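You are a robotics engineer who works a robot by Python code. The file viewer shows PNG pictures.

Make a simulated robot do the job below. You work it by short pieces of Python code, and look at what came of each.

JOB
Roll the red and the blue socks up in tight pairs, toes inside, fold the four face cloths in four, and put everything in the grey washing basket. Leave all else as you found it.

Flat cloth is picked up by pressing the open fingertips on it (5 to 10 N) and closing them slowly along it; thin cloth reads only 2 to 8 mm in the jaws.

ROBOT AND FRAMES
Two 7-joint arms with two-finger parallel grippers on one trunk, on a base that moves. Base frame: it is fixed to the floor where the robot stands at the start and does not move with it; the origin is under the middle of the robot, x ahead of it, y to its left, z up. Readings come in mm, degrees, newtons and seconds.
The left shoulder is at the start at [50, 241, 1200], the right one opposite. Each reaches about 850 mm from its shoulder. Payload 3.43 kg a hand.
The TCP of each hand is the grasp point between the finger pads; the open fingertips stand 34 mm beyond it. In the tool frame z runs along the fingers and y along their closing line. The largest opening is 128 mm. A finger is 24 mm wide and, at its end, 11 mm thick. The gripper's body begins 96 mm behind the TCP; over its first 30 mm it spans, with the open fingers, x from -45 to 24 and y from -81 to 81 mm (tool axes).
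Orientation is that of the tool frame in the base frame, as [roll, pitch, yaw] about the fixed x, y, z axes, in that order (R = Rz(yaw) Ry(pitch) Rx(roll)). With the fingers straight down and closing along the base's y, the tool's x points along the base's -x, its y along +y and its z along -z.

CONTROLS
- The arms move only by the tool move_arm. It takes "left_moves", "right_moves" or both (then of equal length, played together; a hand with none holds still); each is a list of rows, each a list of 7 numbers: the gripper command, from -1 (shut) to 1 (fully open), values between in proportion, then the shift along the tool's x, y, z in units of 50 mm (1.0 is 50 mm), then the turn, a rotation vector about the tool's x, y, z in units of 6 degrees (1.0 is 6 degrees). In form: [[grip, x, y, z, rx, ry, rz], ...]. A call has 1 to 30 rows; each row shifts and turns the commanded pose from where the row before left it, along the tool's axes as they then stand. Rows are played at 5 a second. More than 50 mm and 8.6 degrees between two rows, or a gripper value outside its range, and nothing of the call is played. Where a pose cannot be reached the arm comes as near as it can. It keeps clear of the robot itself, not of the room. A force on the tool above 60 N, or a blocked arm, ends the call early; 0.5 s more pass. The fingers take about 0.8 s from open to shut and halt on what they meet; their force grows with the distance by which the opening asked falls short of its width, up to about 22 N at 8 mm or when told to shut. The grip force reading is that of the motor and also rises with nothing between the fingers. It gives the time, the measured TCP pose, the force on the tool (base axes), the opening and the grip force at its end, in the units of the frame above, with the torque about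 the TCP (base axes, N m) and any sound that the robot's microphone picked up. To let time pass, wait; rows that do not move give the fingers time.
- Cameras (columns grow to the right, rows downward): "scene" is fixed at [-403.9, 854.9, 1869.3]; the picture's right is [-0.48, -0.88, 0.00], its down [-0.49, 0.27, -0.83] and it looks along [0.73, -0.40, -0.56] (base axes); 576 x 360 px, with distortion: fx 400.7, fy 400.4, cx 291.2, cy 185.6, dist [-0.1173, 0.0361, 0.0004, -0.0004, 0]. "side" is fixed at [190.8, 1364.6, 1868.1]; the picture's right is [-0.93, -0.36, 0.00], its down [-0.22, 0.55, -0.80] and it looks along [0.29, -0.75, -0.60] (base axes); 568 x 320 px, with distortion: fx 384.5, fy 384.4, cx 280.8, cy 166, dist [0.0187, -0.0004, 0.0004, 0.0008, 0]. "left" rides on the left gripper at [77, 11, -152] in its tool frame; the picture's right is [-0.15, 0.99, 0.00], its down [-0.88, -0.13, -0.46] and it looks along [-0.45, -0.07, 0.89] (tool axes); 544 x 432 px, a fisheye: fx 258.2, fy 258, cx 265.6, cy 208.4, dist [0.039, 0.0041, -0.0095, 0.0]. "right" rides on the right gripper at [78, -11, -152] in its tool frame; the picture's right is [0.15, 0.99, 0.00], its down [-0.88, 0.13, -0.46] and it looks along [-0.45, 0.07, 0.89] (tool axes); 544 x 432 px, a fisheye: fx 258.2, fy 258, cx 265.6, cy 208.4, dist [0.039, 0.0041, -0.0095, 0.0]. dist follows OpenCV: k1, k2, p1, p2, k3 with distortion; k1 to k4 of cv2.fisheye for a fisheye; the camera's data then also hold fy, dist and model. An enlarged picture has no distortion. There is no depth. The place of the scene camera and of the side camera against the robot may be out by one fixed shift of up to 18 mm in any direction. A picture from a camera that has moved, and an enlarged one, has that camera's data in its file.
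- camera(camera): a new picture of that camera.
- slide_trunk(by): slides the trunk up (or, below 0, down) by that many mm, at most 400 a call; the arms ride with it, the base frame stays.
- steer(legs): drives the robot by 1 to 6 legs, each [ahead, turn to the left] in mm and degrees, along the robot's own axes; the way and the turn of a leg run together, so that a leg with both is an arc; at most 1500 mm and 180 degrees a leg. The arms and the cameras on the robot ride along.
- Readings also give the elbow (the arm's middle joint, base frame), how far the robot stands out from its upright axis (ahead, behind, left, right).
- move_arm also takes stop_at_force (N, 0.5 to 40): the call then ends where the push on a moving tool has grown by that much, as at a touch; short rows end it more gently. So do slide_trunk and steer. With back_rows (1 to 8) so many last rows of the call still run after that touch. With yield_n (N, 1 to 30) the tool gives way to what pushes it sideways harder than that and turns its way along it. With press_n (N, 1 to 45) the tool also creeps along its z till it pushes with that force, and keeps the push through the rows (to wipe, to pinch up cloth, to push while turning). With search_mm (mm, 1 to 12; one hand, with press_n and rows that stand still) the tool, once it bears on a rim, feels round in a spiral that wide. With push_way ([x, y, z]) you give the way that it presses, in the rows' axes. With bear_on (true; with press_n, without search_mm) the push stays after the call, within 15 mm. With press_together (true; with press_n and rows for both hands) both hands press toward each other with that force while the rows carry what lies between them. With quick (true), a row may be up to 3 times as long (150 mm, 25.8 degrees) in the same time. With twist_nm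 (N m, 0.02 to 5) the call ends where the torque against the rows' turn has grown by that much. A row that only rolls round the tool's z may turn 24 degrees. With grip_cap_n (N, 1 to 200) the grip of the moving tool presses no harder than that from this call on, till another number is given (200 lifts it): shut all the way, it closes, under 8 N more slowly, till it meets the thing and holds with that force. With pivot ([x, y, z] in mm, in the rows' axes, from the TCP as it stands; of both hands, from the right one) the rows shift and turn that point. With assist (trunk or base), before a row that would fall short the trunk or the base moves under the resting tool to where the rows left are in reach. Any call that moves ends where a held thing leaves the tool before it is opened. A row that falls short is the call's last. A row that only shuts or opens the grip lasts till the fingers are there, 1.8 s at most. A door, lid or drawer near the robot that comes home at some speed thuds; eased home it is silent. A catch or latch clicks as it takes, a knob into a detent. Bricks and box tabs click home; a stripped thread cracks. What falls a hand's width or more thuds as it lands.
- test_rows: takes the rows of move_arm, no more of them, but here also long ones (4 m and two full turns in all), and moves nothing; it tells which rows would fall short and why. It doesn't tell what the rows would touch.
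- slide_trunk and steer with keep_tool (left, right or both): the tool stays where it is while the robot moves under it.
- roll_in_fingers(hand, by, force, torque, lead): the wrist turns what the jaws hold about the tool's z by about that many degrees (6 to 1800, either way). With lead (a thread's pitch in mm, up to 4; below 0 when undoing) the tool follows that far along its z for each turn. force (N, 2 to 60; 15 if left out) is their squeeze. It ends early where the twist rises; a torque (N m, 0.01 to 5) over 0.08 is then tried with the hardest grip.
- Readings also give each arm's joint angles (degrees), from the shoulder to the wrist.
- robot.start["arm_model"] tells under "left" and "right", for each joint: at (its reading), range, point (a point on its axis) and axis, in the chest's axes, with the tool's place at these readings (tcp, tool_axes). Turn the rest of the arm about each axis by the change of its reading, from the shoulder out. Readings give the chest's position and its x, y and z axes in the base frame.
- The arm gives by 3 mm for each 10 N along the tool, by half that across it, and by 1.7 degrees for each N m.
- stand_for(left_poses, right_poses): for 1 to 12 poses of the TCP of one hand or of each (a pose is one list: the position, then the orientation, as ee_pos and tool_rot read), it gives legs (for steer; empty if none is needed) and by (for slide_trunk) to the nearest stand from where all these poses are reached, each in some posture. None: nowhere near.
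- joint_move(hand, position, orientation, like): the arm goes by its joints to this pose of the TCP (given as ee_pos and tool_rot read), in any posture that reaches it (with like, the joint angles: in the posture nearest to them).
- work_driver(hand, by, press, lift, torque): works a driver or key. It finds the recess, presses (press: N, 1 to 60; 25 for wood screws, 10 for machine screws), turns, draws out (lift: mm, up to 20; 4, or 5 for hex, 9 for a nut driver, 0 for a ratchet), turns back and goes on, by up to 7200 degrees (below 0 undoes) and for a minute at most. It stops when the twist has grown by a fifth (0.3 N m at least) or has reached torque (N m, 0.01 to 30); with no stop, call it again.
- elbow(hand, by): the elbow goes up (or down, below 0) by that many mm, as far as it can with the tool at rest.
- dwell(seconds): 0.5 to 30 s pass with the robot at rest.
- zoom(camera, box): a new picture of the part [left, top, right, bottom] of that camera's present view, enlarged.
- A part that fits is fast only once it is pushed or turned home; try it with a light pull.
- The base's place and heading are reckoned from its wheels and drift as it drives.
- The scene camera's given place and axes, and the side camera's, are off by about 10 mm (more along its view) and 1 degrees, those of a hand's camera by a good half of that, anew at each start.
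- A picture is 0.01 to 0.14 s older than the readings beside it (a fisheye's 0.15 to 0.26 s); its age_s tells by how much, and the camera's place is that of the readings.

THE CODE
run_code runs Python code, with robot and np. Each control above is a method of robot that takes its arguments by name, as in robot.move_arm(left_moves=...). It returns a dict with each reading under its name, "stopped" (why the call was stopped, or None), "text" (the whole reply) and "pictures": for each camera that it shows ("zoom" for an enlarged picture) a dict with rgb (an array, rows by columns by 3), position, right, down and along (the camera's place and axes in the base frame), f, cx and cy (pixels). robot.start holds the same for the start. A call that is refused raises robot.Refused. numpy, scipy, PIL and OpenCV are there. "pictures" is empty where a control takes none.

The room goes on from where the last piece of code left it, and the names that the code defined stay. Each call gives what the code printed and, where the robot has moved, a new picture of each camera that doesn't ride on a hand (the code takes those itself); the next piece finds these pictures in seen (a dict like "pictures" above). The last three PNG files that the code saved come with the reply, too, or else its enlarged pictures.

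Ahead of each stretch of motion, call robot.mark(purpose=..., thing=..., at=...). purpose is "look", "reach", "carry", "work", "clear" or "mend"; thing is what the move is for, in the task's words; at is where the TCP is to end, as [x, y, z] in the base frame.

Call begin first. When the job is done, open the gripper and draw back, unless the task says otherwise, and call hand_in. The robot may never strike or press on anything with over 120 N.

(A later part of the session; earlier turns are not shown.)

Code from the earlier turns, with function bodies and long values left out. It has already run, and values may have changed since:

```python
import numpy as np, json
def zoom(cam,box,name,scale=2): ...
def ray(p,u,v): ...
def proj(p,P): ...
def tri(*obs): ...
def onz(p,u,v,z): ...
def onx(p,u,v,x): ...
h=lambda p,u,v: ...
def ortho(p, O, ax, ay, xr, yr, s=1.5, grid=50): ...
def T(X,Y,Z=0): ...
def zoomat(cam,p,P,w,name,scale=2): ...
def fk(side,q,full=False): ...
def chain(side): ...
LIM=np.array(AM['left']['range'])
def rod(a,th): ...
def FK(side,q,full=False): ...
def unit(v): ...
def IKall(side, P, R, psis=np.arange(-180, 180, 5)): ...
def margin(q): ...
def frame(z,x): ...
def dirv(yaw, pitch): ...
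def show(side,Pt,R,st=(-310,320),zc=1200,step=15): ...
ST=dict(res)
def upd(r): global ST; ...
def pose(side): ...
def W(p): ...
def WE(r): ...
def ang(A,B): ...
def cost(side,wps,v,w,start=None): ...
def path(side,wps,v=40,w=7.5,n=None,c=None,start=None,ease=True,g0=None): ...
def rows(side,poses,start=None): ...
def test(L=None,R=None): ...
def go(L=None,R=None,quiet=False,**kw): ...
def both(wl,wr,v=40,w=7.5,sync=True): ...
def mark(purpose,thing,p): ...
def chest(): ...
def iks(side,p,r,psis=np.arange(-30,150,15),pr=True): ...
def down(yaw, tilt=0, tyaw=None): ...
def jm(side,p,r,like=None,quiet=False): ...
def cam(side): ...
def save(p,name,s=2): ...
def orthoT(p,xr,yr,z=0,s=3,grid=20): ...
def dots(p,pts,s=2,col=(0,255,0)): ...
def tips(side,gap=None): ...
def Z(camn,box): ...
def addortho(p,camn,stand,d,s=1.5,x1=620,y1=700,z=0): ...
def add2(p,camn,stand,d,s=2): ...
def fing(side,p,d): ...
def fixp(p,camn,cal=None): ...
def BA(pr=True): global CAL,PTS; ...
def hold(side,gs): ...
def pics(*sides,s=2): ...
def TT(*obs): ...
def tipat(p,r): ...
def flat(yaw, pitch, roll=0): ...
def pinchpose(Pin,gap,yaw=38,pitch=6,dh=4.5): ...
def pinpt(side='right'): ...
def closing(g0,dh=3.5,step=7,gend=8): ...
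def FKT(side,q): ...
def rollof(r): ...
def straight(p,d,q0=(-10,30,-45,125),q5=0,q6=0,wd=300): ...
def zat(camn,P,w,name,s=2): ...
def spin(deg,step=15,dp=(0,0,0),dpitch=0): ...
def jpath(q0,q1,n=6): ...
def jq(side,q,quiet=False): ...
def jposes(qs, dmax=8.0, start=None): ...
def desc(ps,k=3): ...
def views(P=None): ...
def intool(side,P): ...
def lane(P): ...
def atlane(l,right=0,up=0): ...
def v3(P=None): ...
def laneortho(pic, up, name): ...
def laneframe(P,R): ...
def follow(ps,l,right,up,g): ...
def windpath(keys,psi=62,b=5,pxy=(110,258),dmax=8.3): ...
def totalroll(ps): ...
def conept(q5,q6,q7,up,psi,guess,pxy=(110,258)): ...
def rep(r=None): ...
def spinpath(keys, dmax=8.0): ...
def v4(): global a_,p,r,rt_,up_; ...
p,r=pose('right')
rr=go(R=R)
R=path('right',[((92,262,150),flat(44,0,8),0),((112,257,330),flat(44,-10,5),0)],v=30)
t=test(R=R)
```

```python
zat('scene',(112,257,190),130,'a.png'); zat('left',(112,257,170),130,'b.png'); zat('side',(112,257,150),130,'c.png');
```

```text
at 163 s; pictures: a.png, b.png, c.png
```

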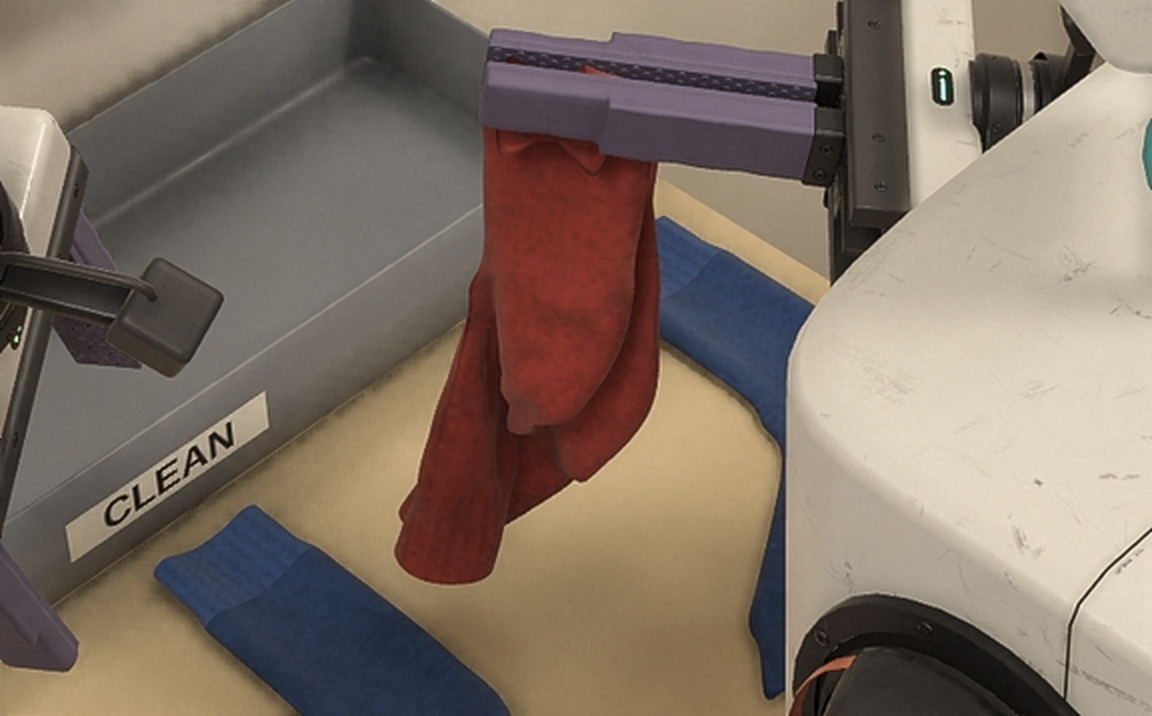

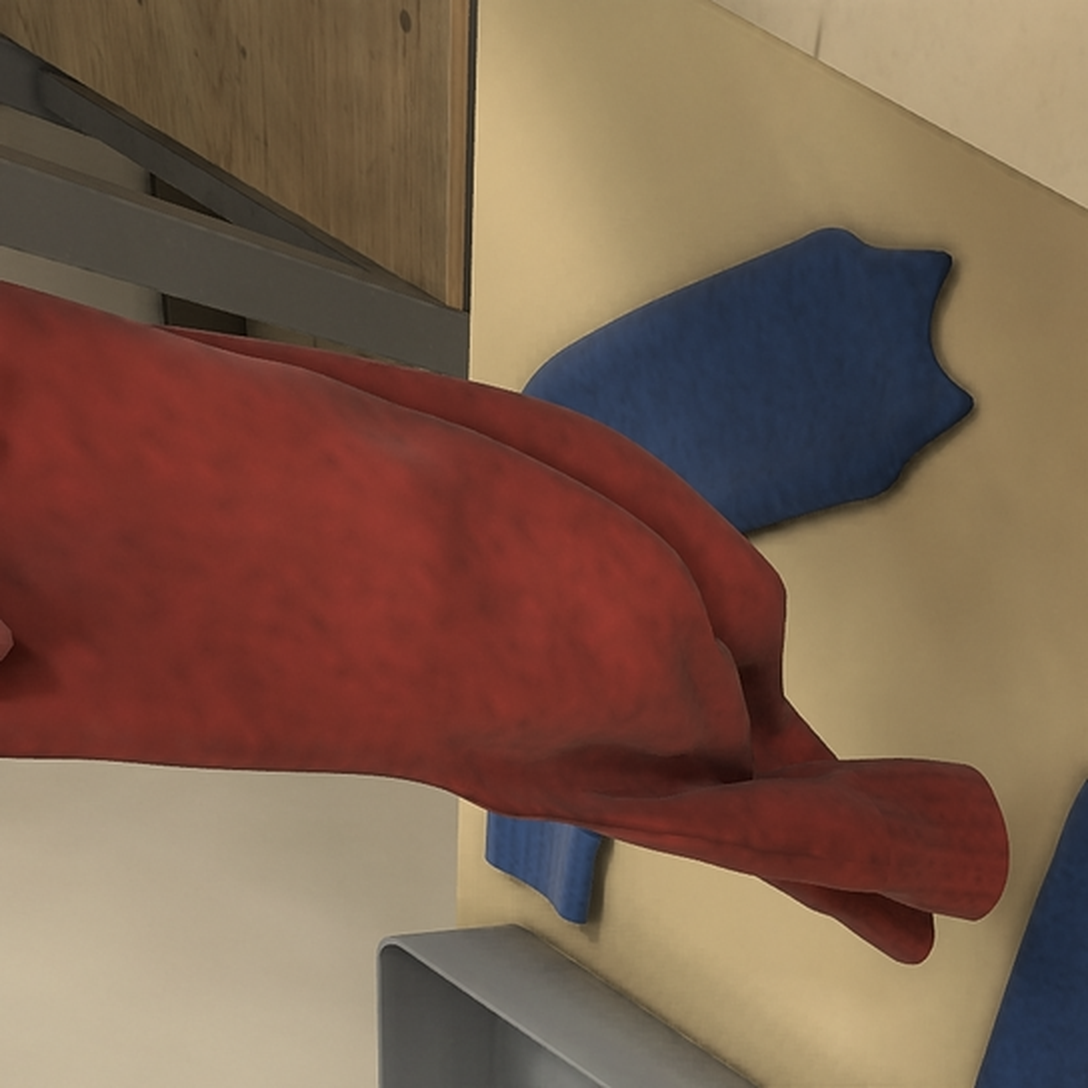

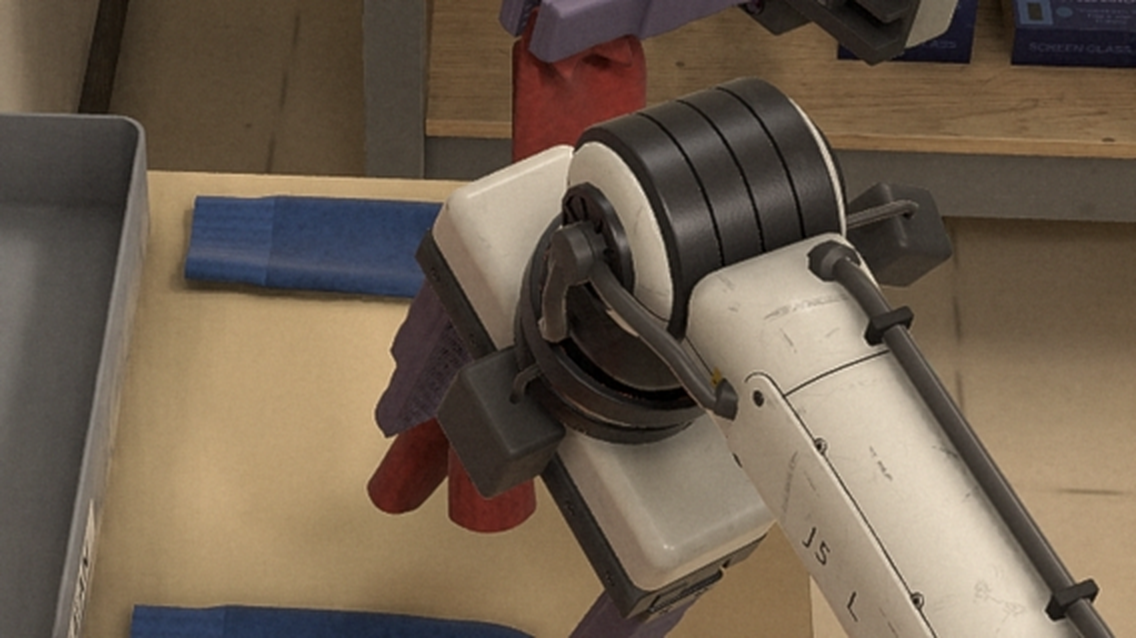

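```python
for psi in (55,62,68):
    qs=[ST['right_joint angles']]
    for q5,q7,up in [(140,-20,10),(130,-115,11),(90,-160,13),(45,-160,14),(0,-160,13),(-45,-160,8),(-85,-160,2)]:
        qs.append(conept(q5,6,q7,up,psi,qs[-1],pxy=(112,257)))
    print('psi',psi)
    for q in qs:
        P,R_,_=FKT('right',q); z=R_[:,2]
        print(np.round(q),P.round(),round(np.degrees(np.arctan2(z[1],z[0]))),round(np.degrees(np.arcsin(z[2]))),round(rollof(R_)))
```

```text
psi 55
[  5.  48. -37. 138. 143.  14.  70.] [111. 257. 329.] 44 10 5
[  3.  47. -35. 133. 140.   6. -20.] [116. 259. 311.] 47 10 99
[   3.   47.  -35.  133.  130.    6. -115.] [115. 259. 315.] 47 11 -156
[   2.   47.  -35.  132.   90.    6. -160.] [112. 257. 312.] 48 13 -73
[   2.   47.  -34.  130.   45.    6. -160.] [112. 257. 309.] 50 14 -27
[   2.   47.  -32.  129.    0.    6. -160.] [112. 257. 309.] 53 13 21
[   1.   47.  -31.  128.  -45.    6. -160.] [112. 257. 284.] 54 8 65
[  -1.   47.  -32.  127.  -85.    6. -160.] [112. 257. 245.] 52 2 103
psi 62
[  5.  48. -37. 138. 143.  14.  70.] [111. 257. 329.] 44 10 5
[ 14.  52. -40. 133. 140.   6. -20.] [123. 263. 337.] 52 10 108
[  14.   52.  -40.  133.  130.    6. -115.] [122. 262. 341.] 52 11 -147
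[  11.   53.  -39.  133.   90.    6. -160.] [113. 258. 340.] 52 13 -63
[  11.   53.  -38.  131.   45.    6. -160.] [112. 257. 342.] 55 14 -17
[  12.   54.  -36.  131.    0.    6. -160.] [112. 257. 350.] 58 13 32
[  11.   54.  -35.  131.  -45.    6. -160.] [112. 257. 327.] 58 8 76
[   8.   53.  -36.  130.  -85.    6. -160.] [112. 257. 282.] 56 2 112
psi 68
[  5.  48. -37. 138. 143.  14.  70.] [111. 257. 329.] 44 10 5
[ 26.  57. -46. 133. 140.   6. -20.] [129. 266. 368.] 55 10 117
[  26.   57.  -46.  133.  130.    6. -115.] [128. 266. 372.] 55 11 -138
[  23.   58.  -45.  133.   90.    6. -160.] [119. 261. 373.] 56 13 -54
[  22.   59.  -42.  133.   45.    6. -160.] [112. 257. 383.] 59 14 -6
[  27.   60.  -40.  132.    0.    6. -160.] [112. 257. 404.] 63 13 45
[  25.   61.  -39.  133.  -45.    6. -160.] [112. 257. 380.] 62 8 89
[  19.   60.  -40.  132.  -85.    6. -160.] [112. 257. 325.] 60 2 122
at 163 s; pictures: none, as the robot has not moved
```

```python
R=windpath([(140,-20,10),(130,-115,10.5)],psi=59,b=6,pxy=(112,257),dmax=8.0)
desc(R,4); print(totalroll(R))
t=test(R=R)
if 'every' in t:
    mark('work','roll the red socks up',R[-1][0]); go(R=R)
    v4()
```

```text
[115. 260. 327.] yaw 47.0 up 10.0 roll 38.0
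   [119. 261. 326.] yaw 49.0 up 10.0 roll 71.0
   [120. 261. 325.] yaw 50.0 up 10.0 roll 103.0
   [120. 261. 325.] yaw 50.0 up 10.0 roll 135.0
   [119. 261. 326.] yaw 50.0 up 10.0 roll 168.0
   [118. 260. 324.] yaw 50.0 up 10.0 roll -160.0
203.16919834127887
test 25 rows: every row is in reach
L p [135.6 480.  288.3] z [ 0.22 -0.36 -0.91] x [-0.82 -0.57  0.02] F [-1.9  0.7  1.6] gap 95.9 gf 0.1 q [ 84.  57. -72. 118.  92. -78.  95.]
R p [118.6 260.3 324.7] z [0.63 0.75 0.18] x [ 0.47 -0.18 -0.86] F [ 3.7 -2.2 -5.9] gap 5.4 gf 14.6 q [ 38.  62. -72. 133. 103.  25. -79.]
t 168.4 stopped None chestz 1201.3 {}
roll -151.53091619732945
at 169 s; pictures: scene, side, a.png, b.png, c.png
```

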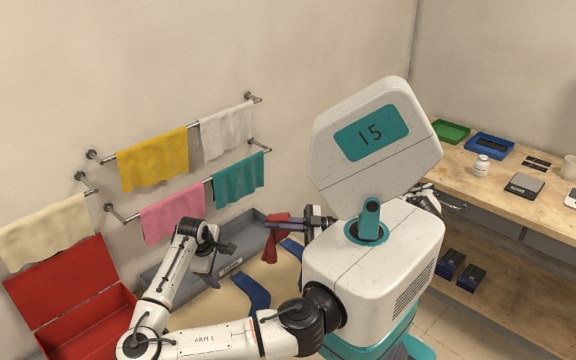

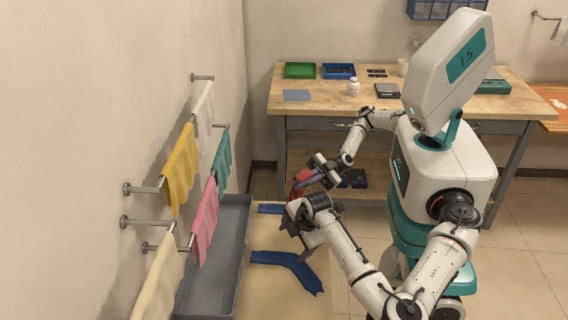

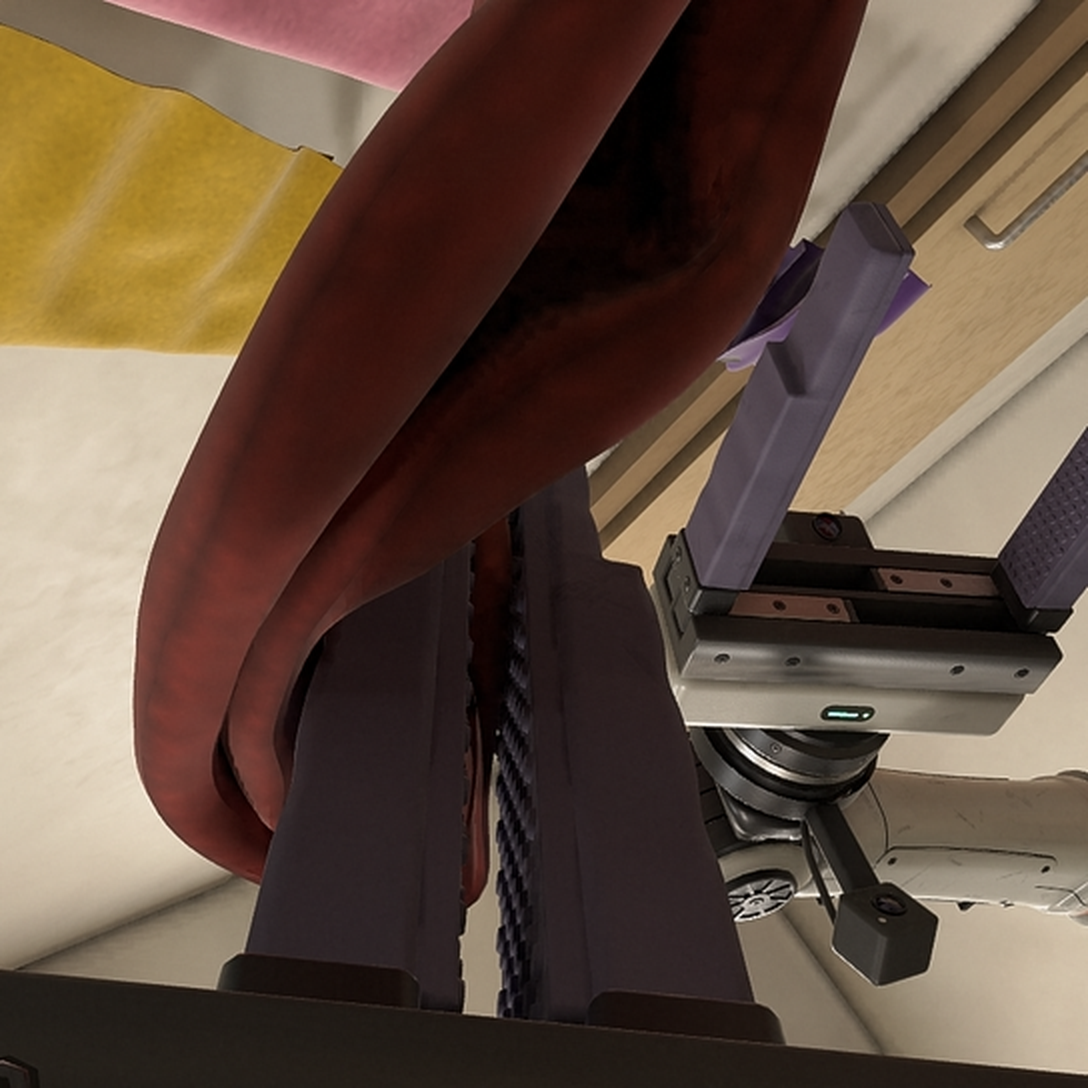

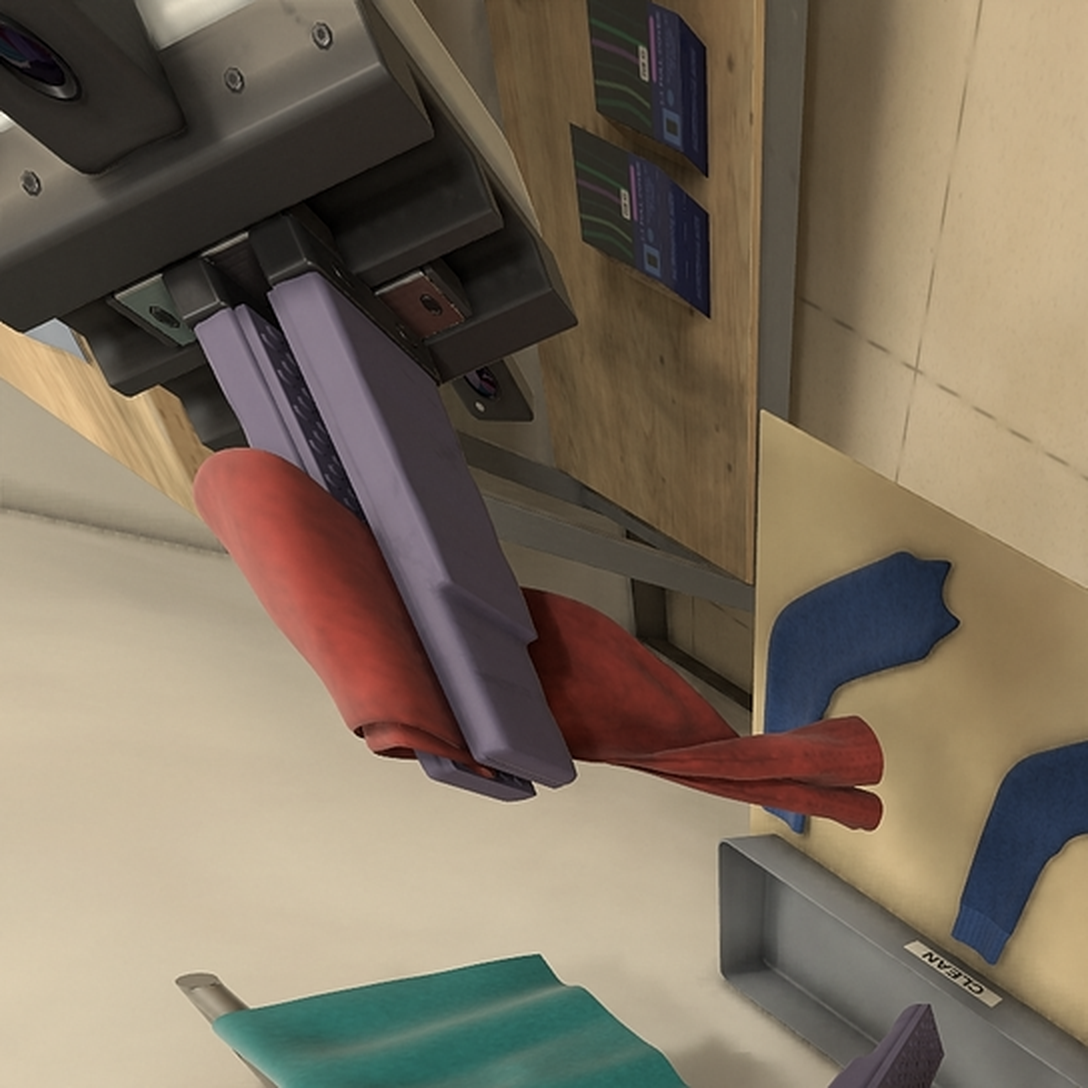

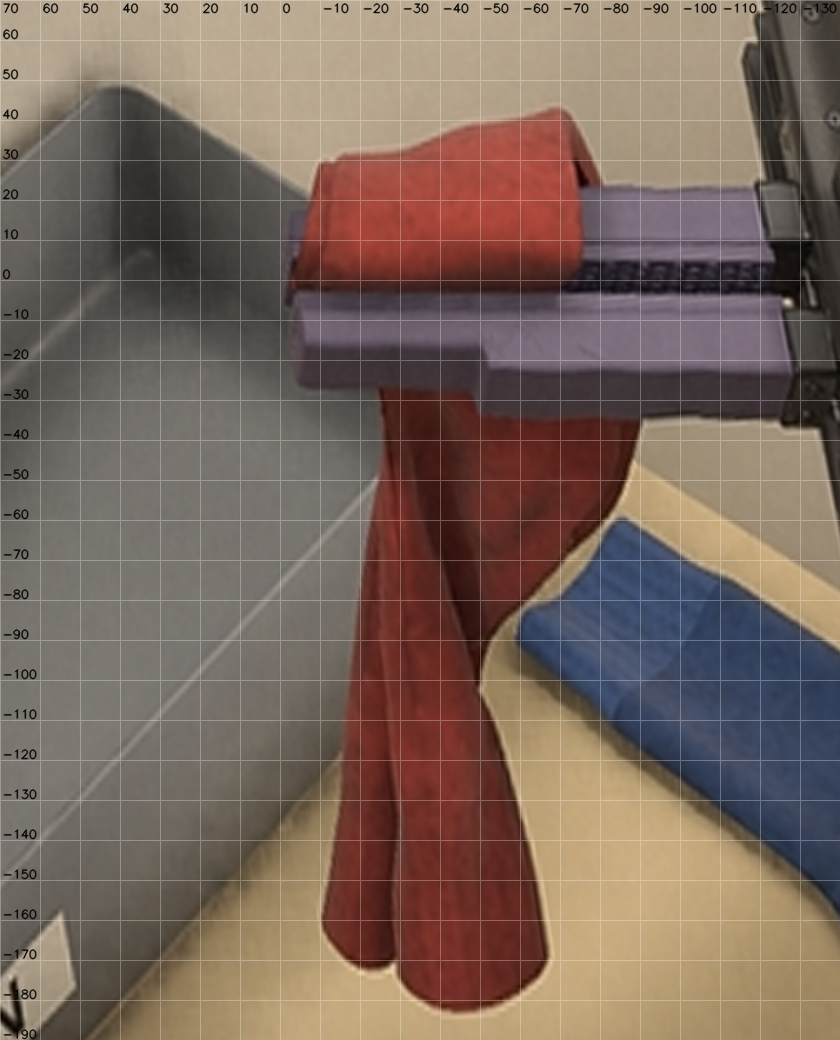

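```python
for psi in (59,66):
    R=windpath([(95,-125,11),(50,-150,12)],psi=psi,b=7,pxy=(114,258),dmax=8.0)
    desc(R,3); print(totalroll(R))
    t=test(R=R)
R=spinpath([((116,259,325),52,11.5,60),((114,258,325),54,12,120)])
desc(R,3); test(R=R)
pics('right');
```

```text
[110. 268. 314.] yaw 50.0 up 11.0 roll -127.0
   [115. 257. 304.] yaw 49.0 up 11.0 roll -104.0
   [116. 256. 303.] yaw 49.0 up 12.0 roll -79.0
   [115. 257. 301.] yaw 50.0 up 12.0 roll -55.0
111.83158218136197
test 14 rows: every row is in reach
   [114. 265. 332.] yaw 53.0 up 11.0 roll -127.0
   [114. 258. 335.] yaw 53.0 up 11.0 roll -103.0
   [114. 257. 339.] yaw 54.0 up 12.0 roll -79.0
   [114. 257. 338.] yaw 55.0 up 12.0 roll -54.0
   [114. 258. 334.] yaw 56.0 up 12.0 roll -30.0
121.6130289057939
test 15 rows: every row is in reach
   [117. 260. 325.] yaw 51.0 up 11.0 roll -127.0
   [116. 259. 325.] yaw 52.0 up 11.0 roll -103.0
   [116. 259. 325.] yaw 52.0 up 12.0 roll -79.0
   [115. 258. 325.] yaw 53.0 up 12.0 roll -55.0
   [114. 258. 325.] yaw 54.0 up 12.0 roll -32.0
test 15 rows: every row is in reach
at 169 s; pictures: scene, side, a.png
```

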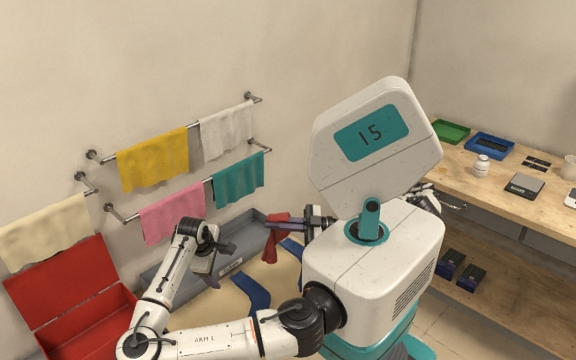

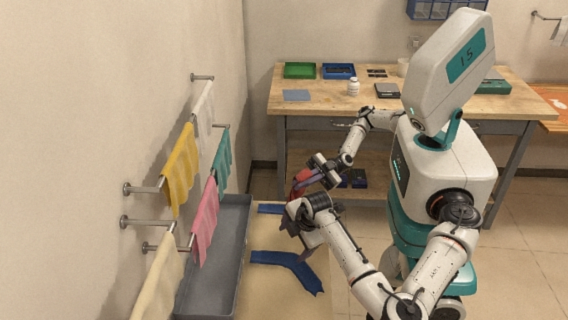

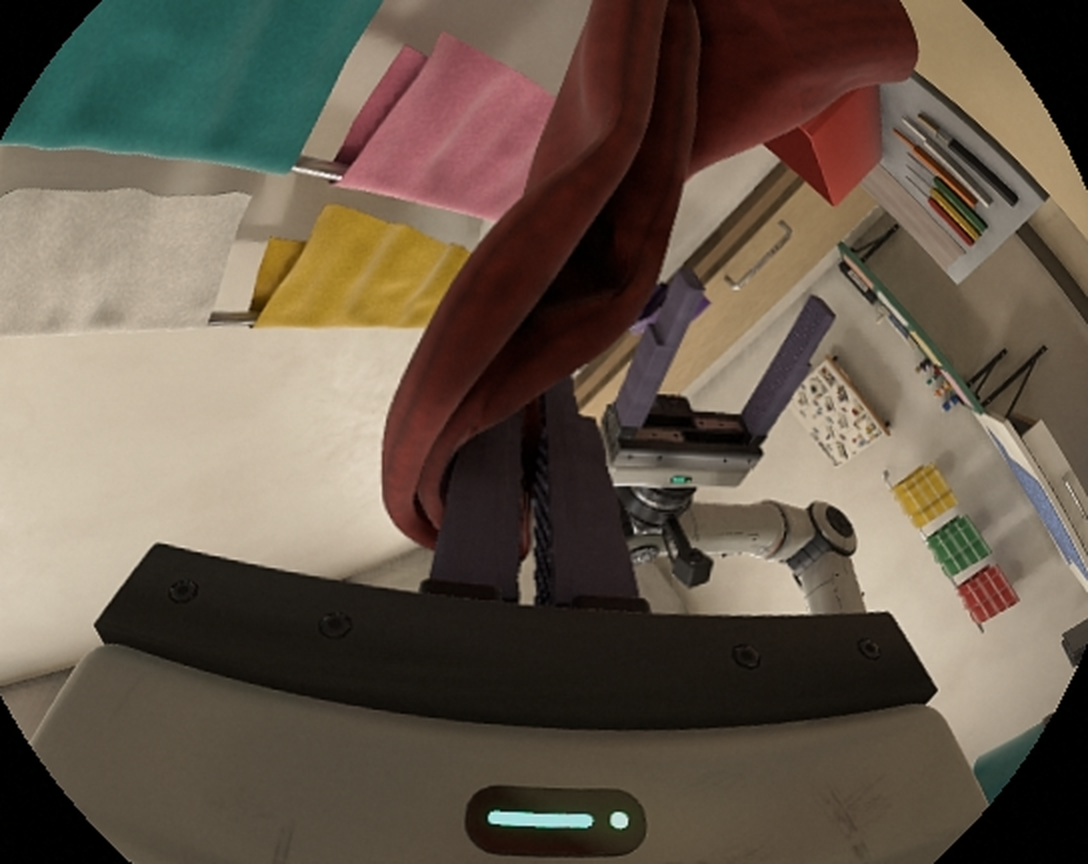

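```python
Rall=spinpath([((116,259,325),52,11.5,60),((114,258,325),54,12,120),((112,257,322),56,12,190),((112,257,300),56,4,262)],dmax=10)
test(R=Rall)
R=spinpath([((116,259,325),52,11.5,60),((114,258,325),54,12,120)])
mark('work','roll the red socks up',R[-1][0]); go(R=R)
v4()
```

```text
test 26 rows: every row is in reach
L p [135.7 479.9 287.8] z [ 0.22 -0.36 -0.91] x [-0.82 -0.57  0.02] F [-1.8  1.3  2. ] gap 95.9 gf 0.0 q [ 84.  57. -72. 118.  92. -78.  95.]
R p [113.6 258.  324.6] z [0.58 0.79 0.21] x [ 0.32 -0.45  0.83] F [ 4.2 -2.6 -4.5] gap 4.4 gf 21.8 q [  15.   56.  -45.  131.   73.    9. -173.]
t 173.4 stopped None chestz 1200.7 {}
roll -31.784607224564812
at 175 s; pictures: scene, side, a.png, b.png, c.png
```

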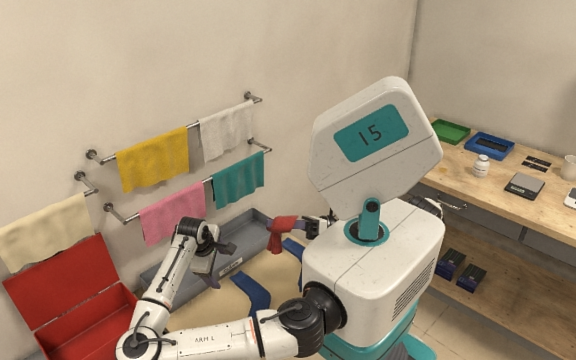

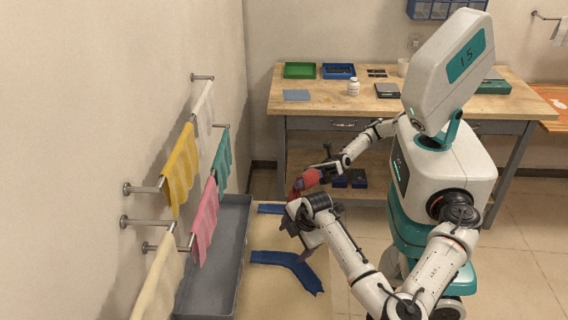

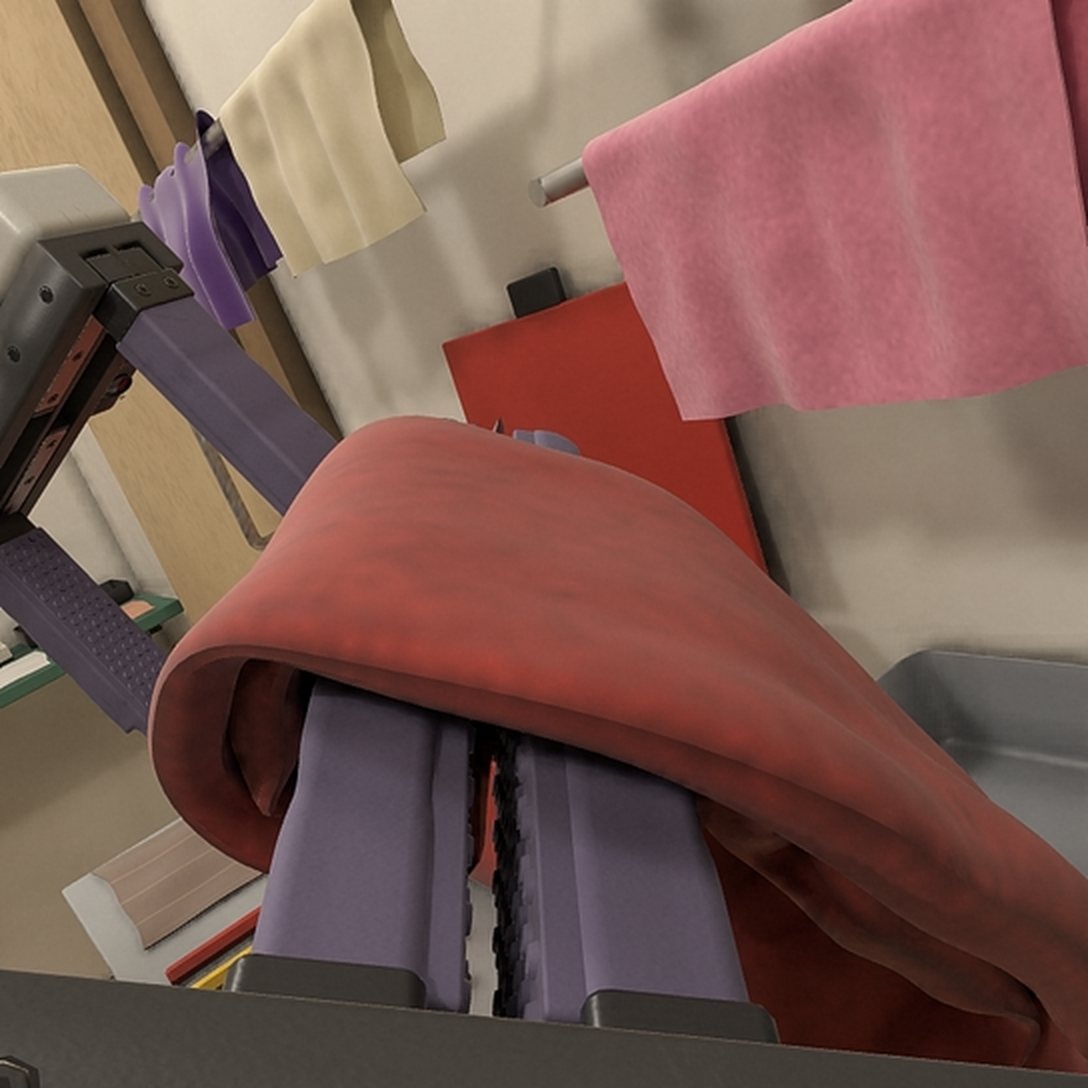

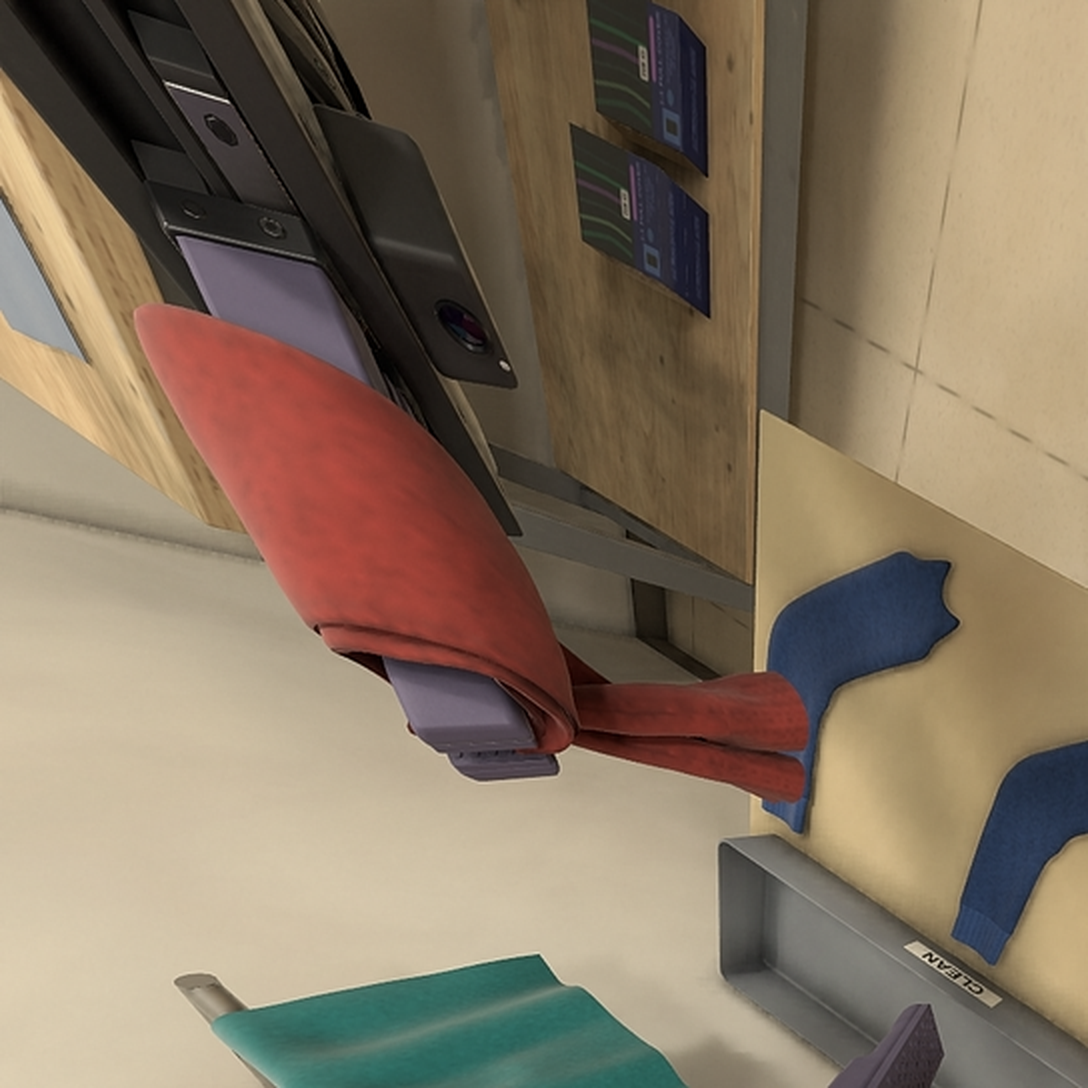

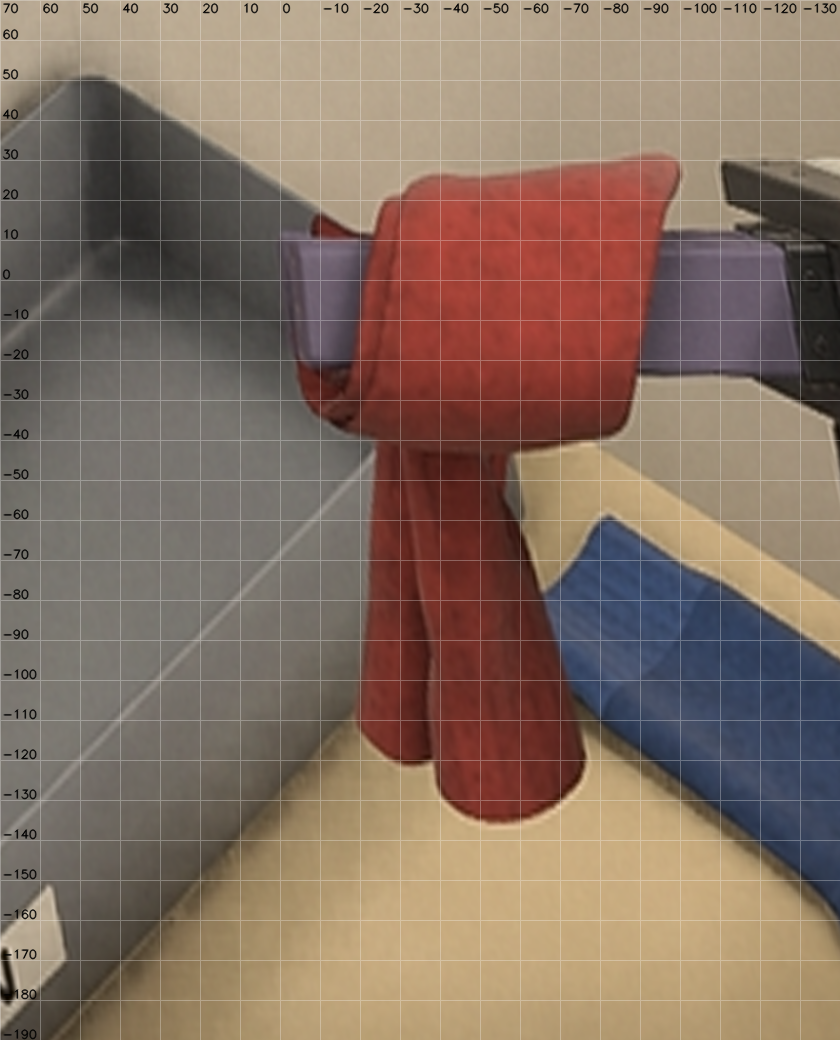

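```python
p,r=pose('right')
zat('side',p-[0,0,20],60,'a.png'); zat('left',p+r[:,2]*10-[0,0,40],130,'b.png'); save(Z('right',[200,130,500,400]),'c.png')
```

```text
at 175 s; pictures: a.png, b.png, c.png
```

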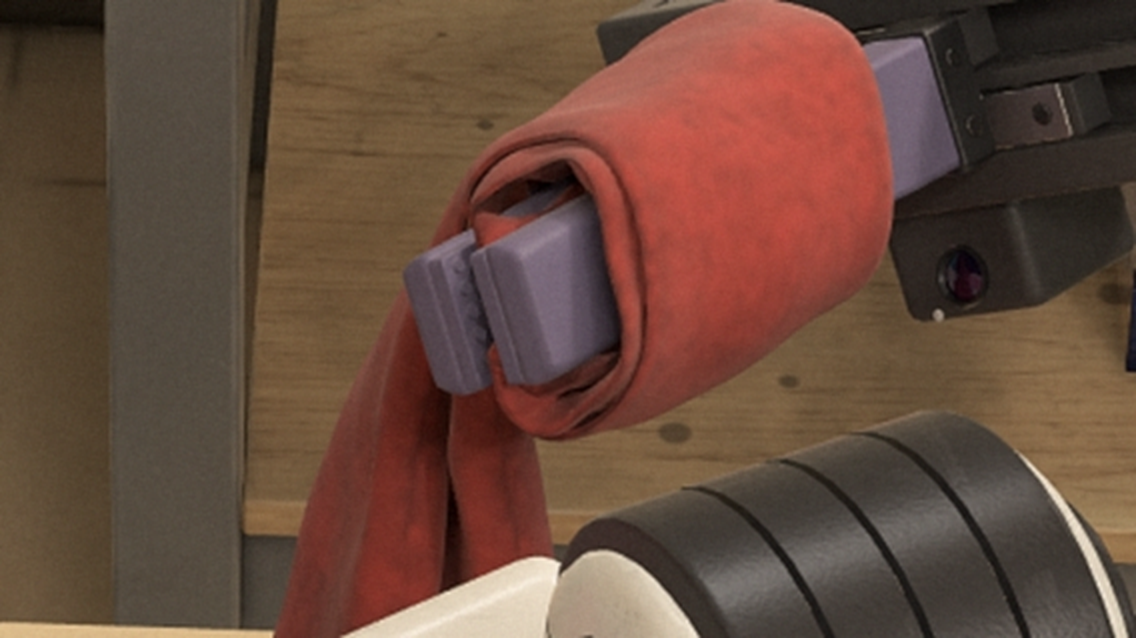

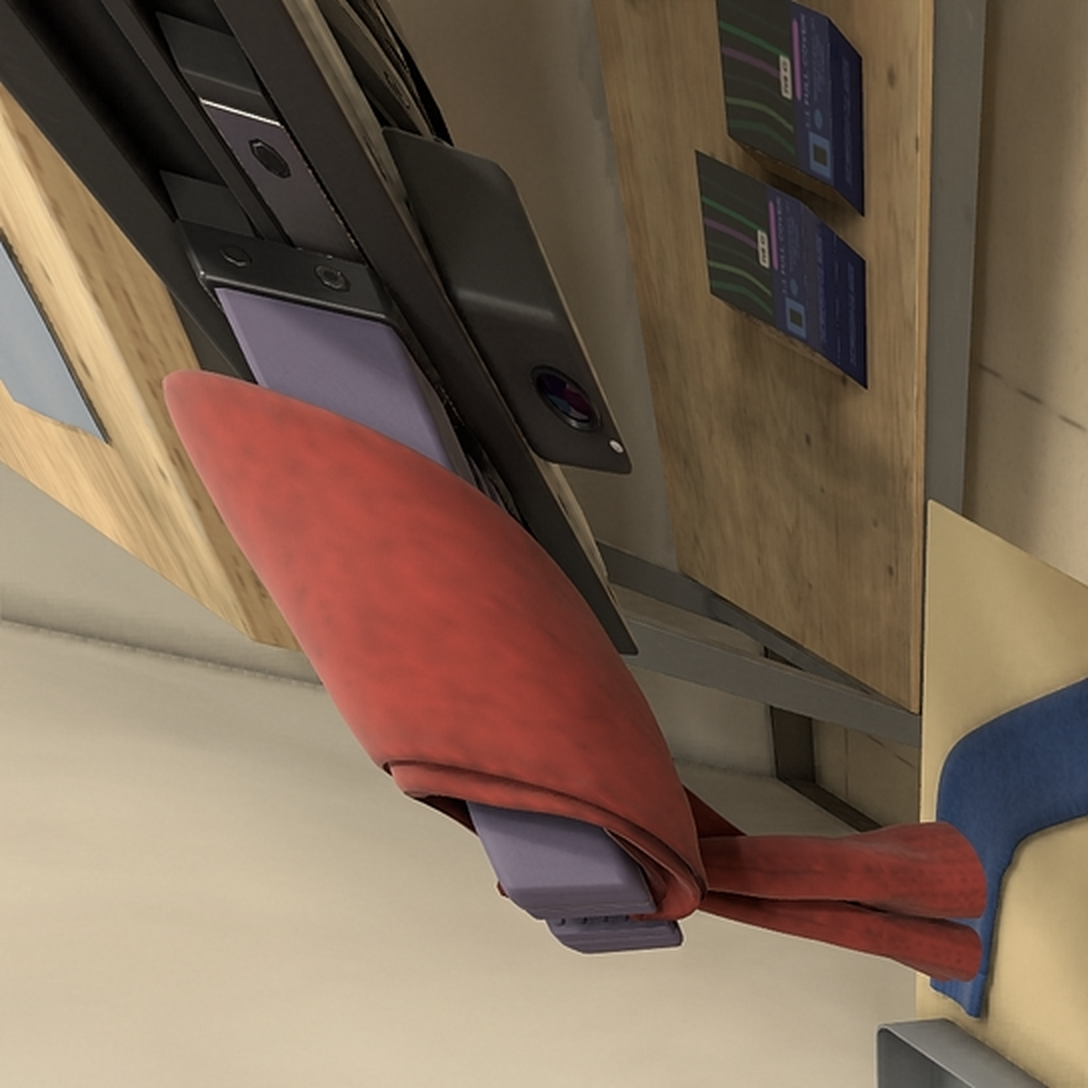

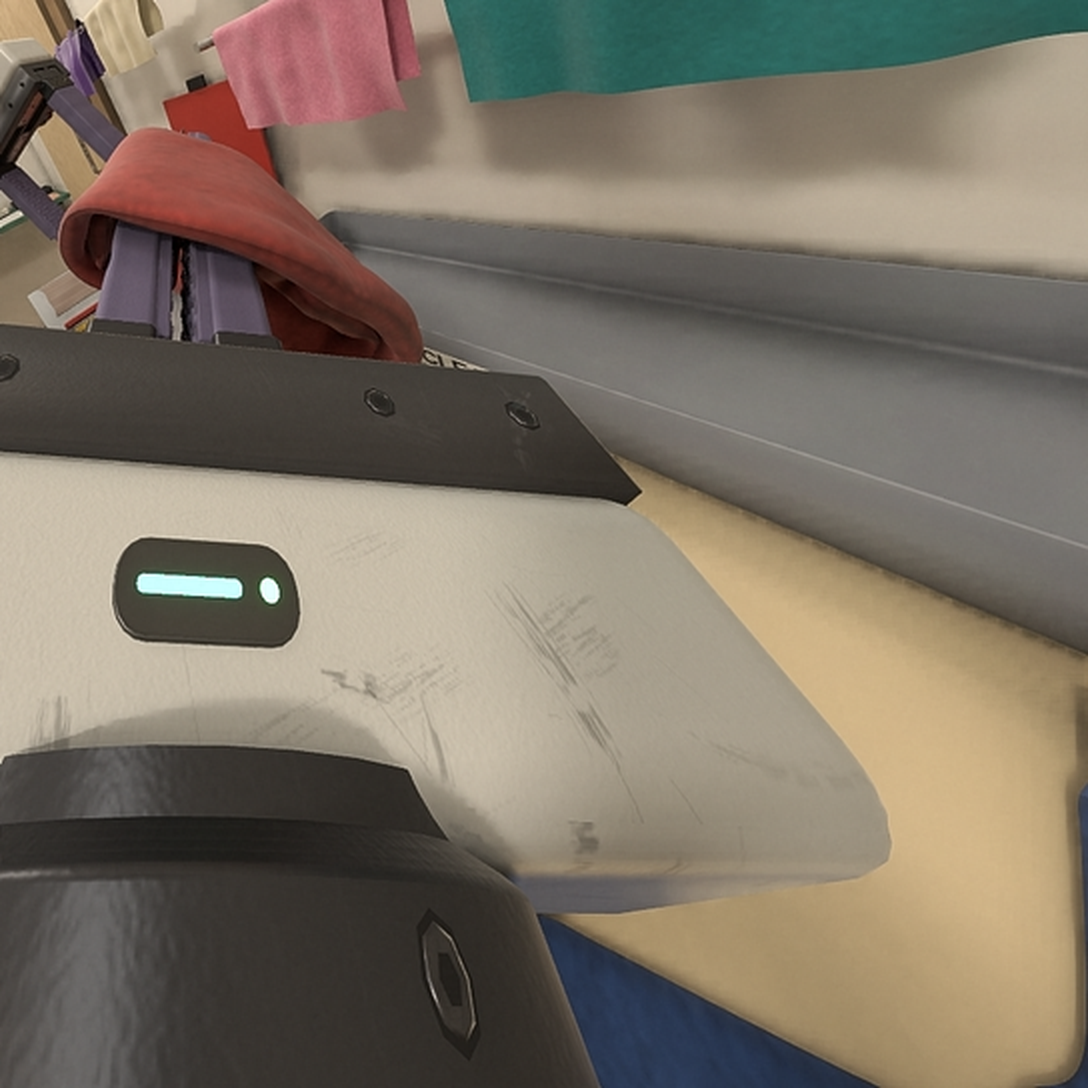

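```python
R=spinpath([((113,257,322),55,10,40),((112,257,318),56,9,75)])
t=test(R=R)
if 'every' in t:
    mark('work','roll the red socks up',R[-1][0]); go(R=R)
    v4(); zat('side',p-[0,0,20],60,'a.png')
```

```text
test 10 rows: every row is in reach
L p [135.7 479.8 287.9] z [ 0.22 -0.36 -0.91] x [-0.82 -0.57  0.02] F [-1.6  1.7  2.3] gap 95.9 gf 0.0 q [ 84.  57. -72. 118.  92. -78.  95.]
R p [112.2 257.1 317.6] z [0.55 0.82 0.16] x [-0.63  0.29  0.72] F [ 4.2 -2.8 -4.9] gap 4.4 gf 22.0 q [   9.   53.  -36.  130.   -2.    4. -174.]
t 177.4 stopped None chestz 1200.7 {}
roll 43.29816937900717
at 177 s; pictures: scene, side, b.png, c.png, a.png
```

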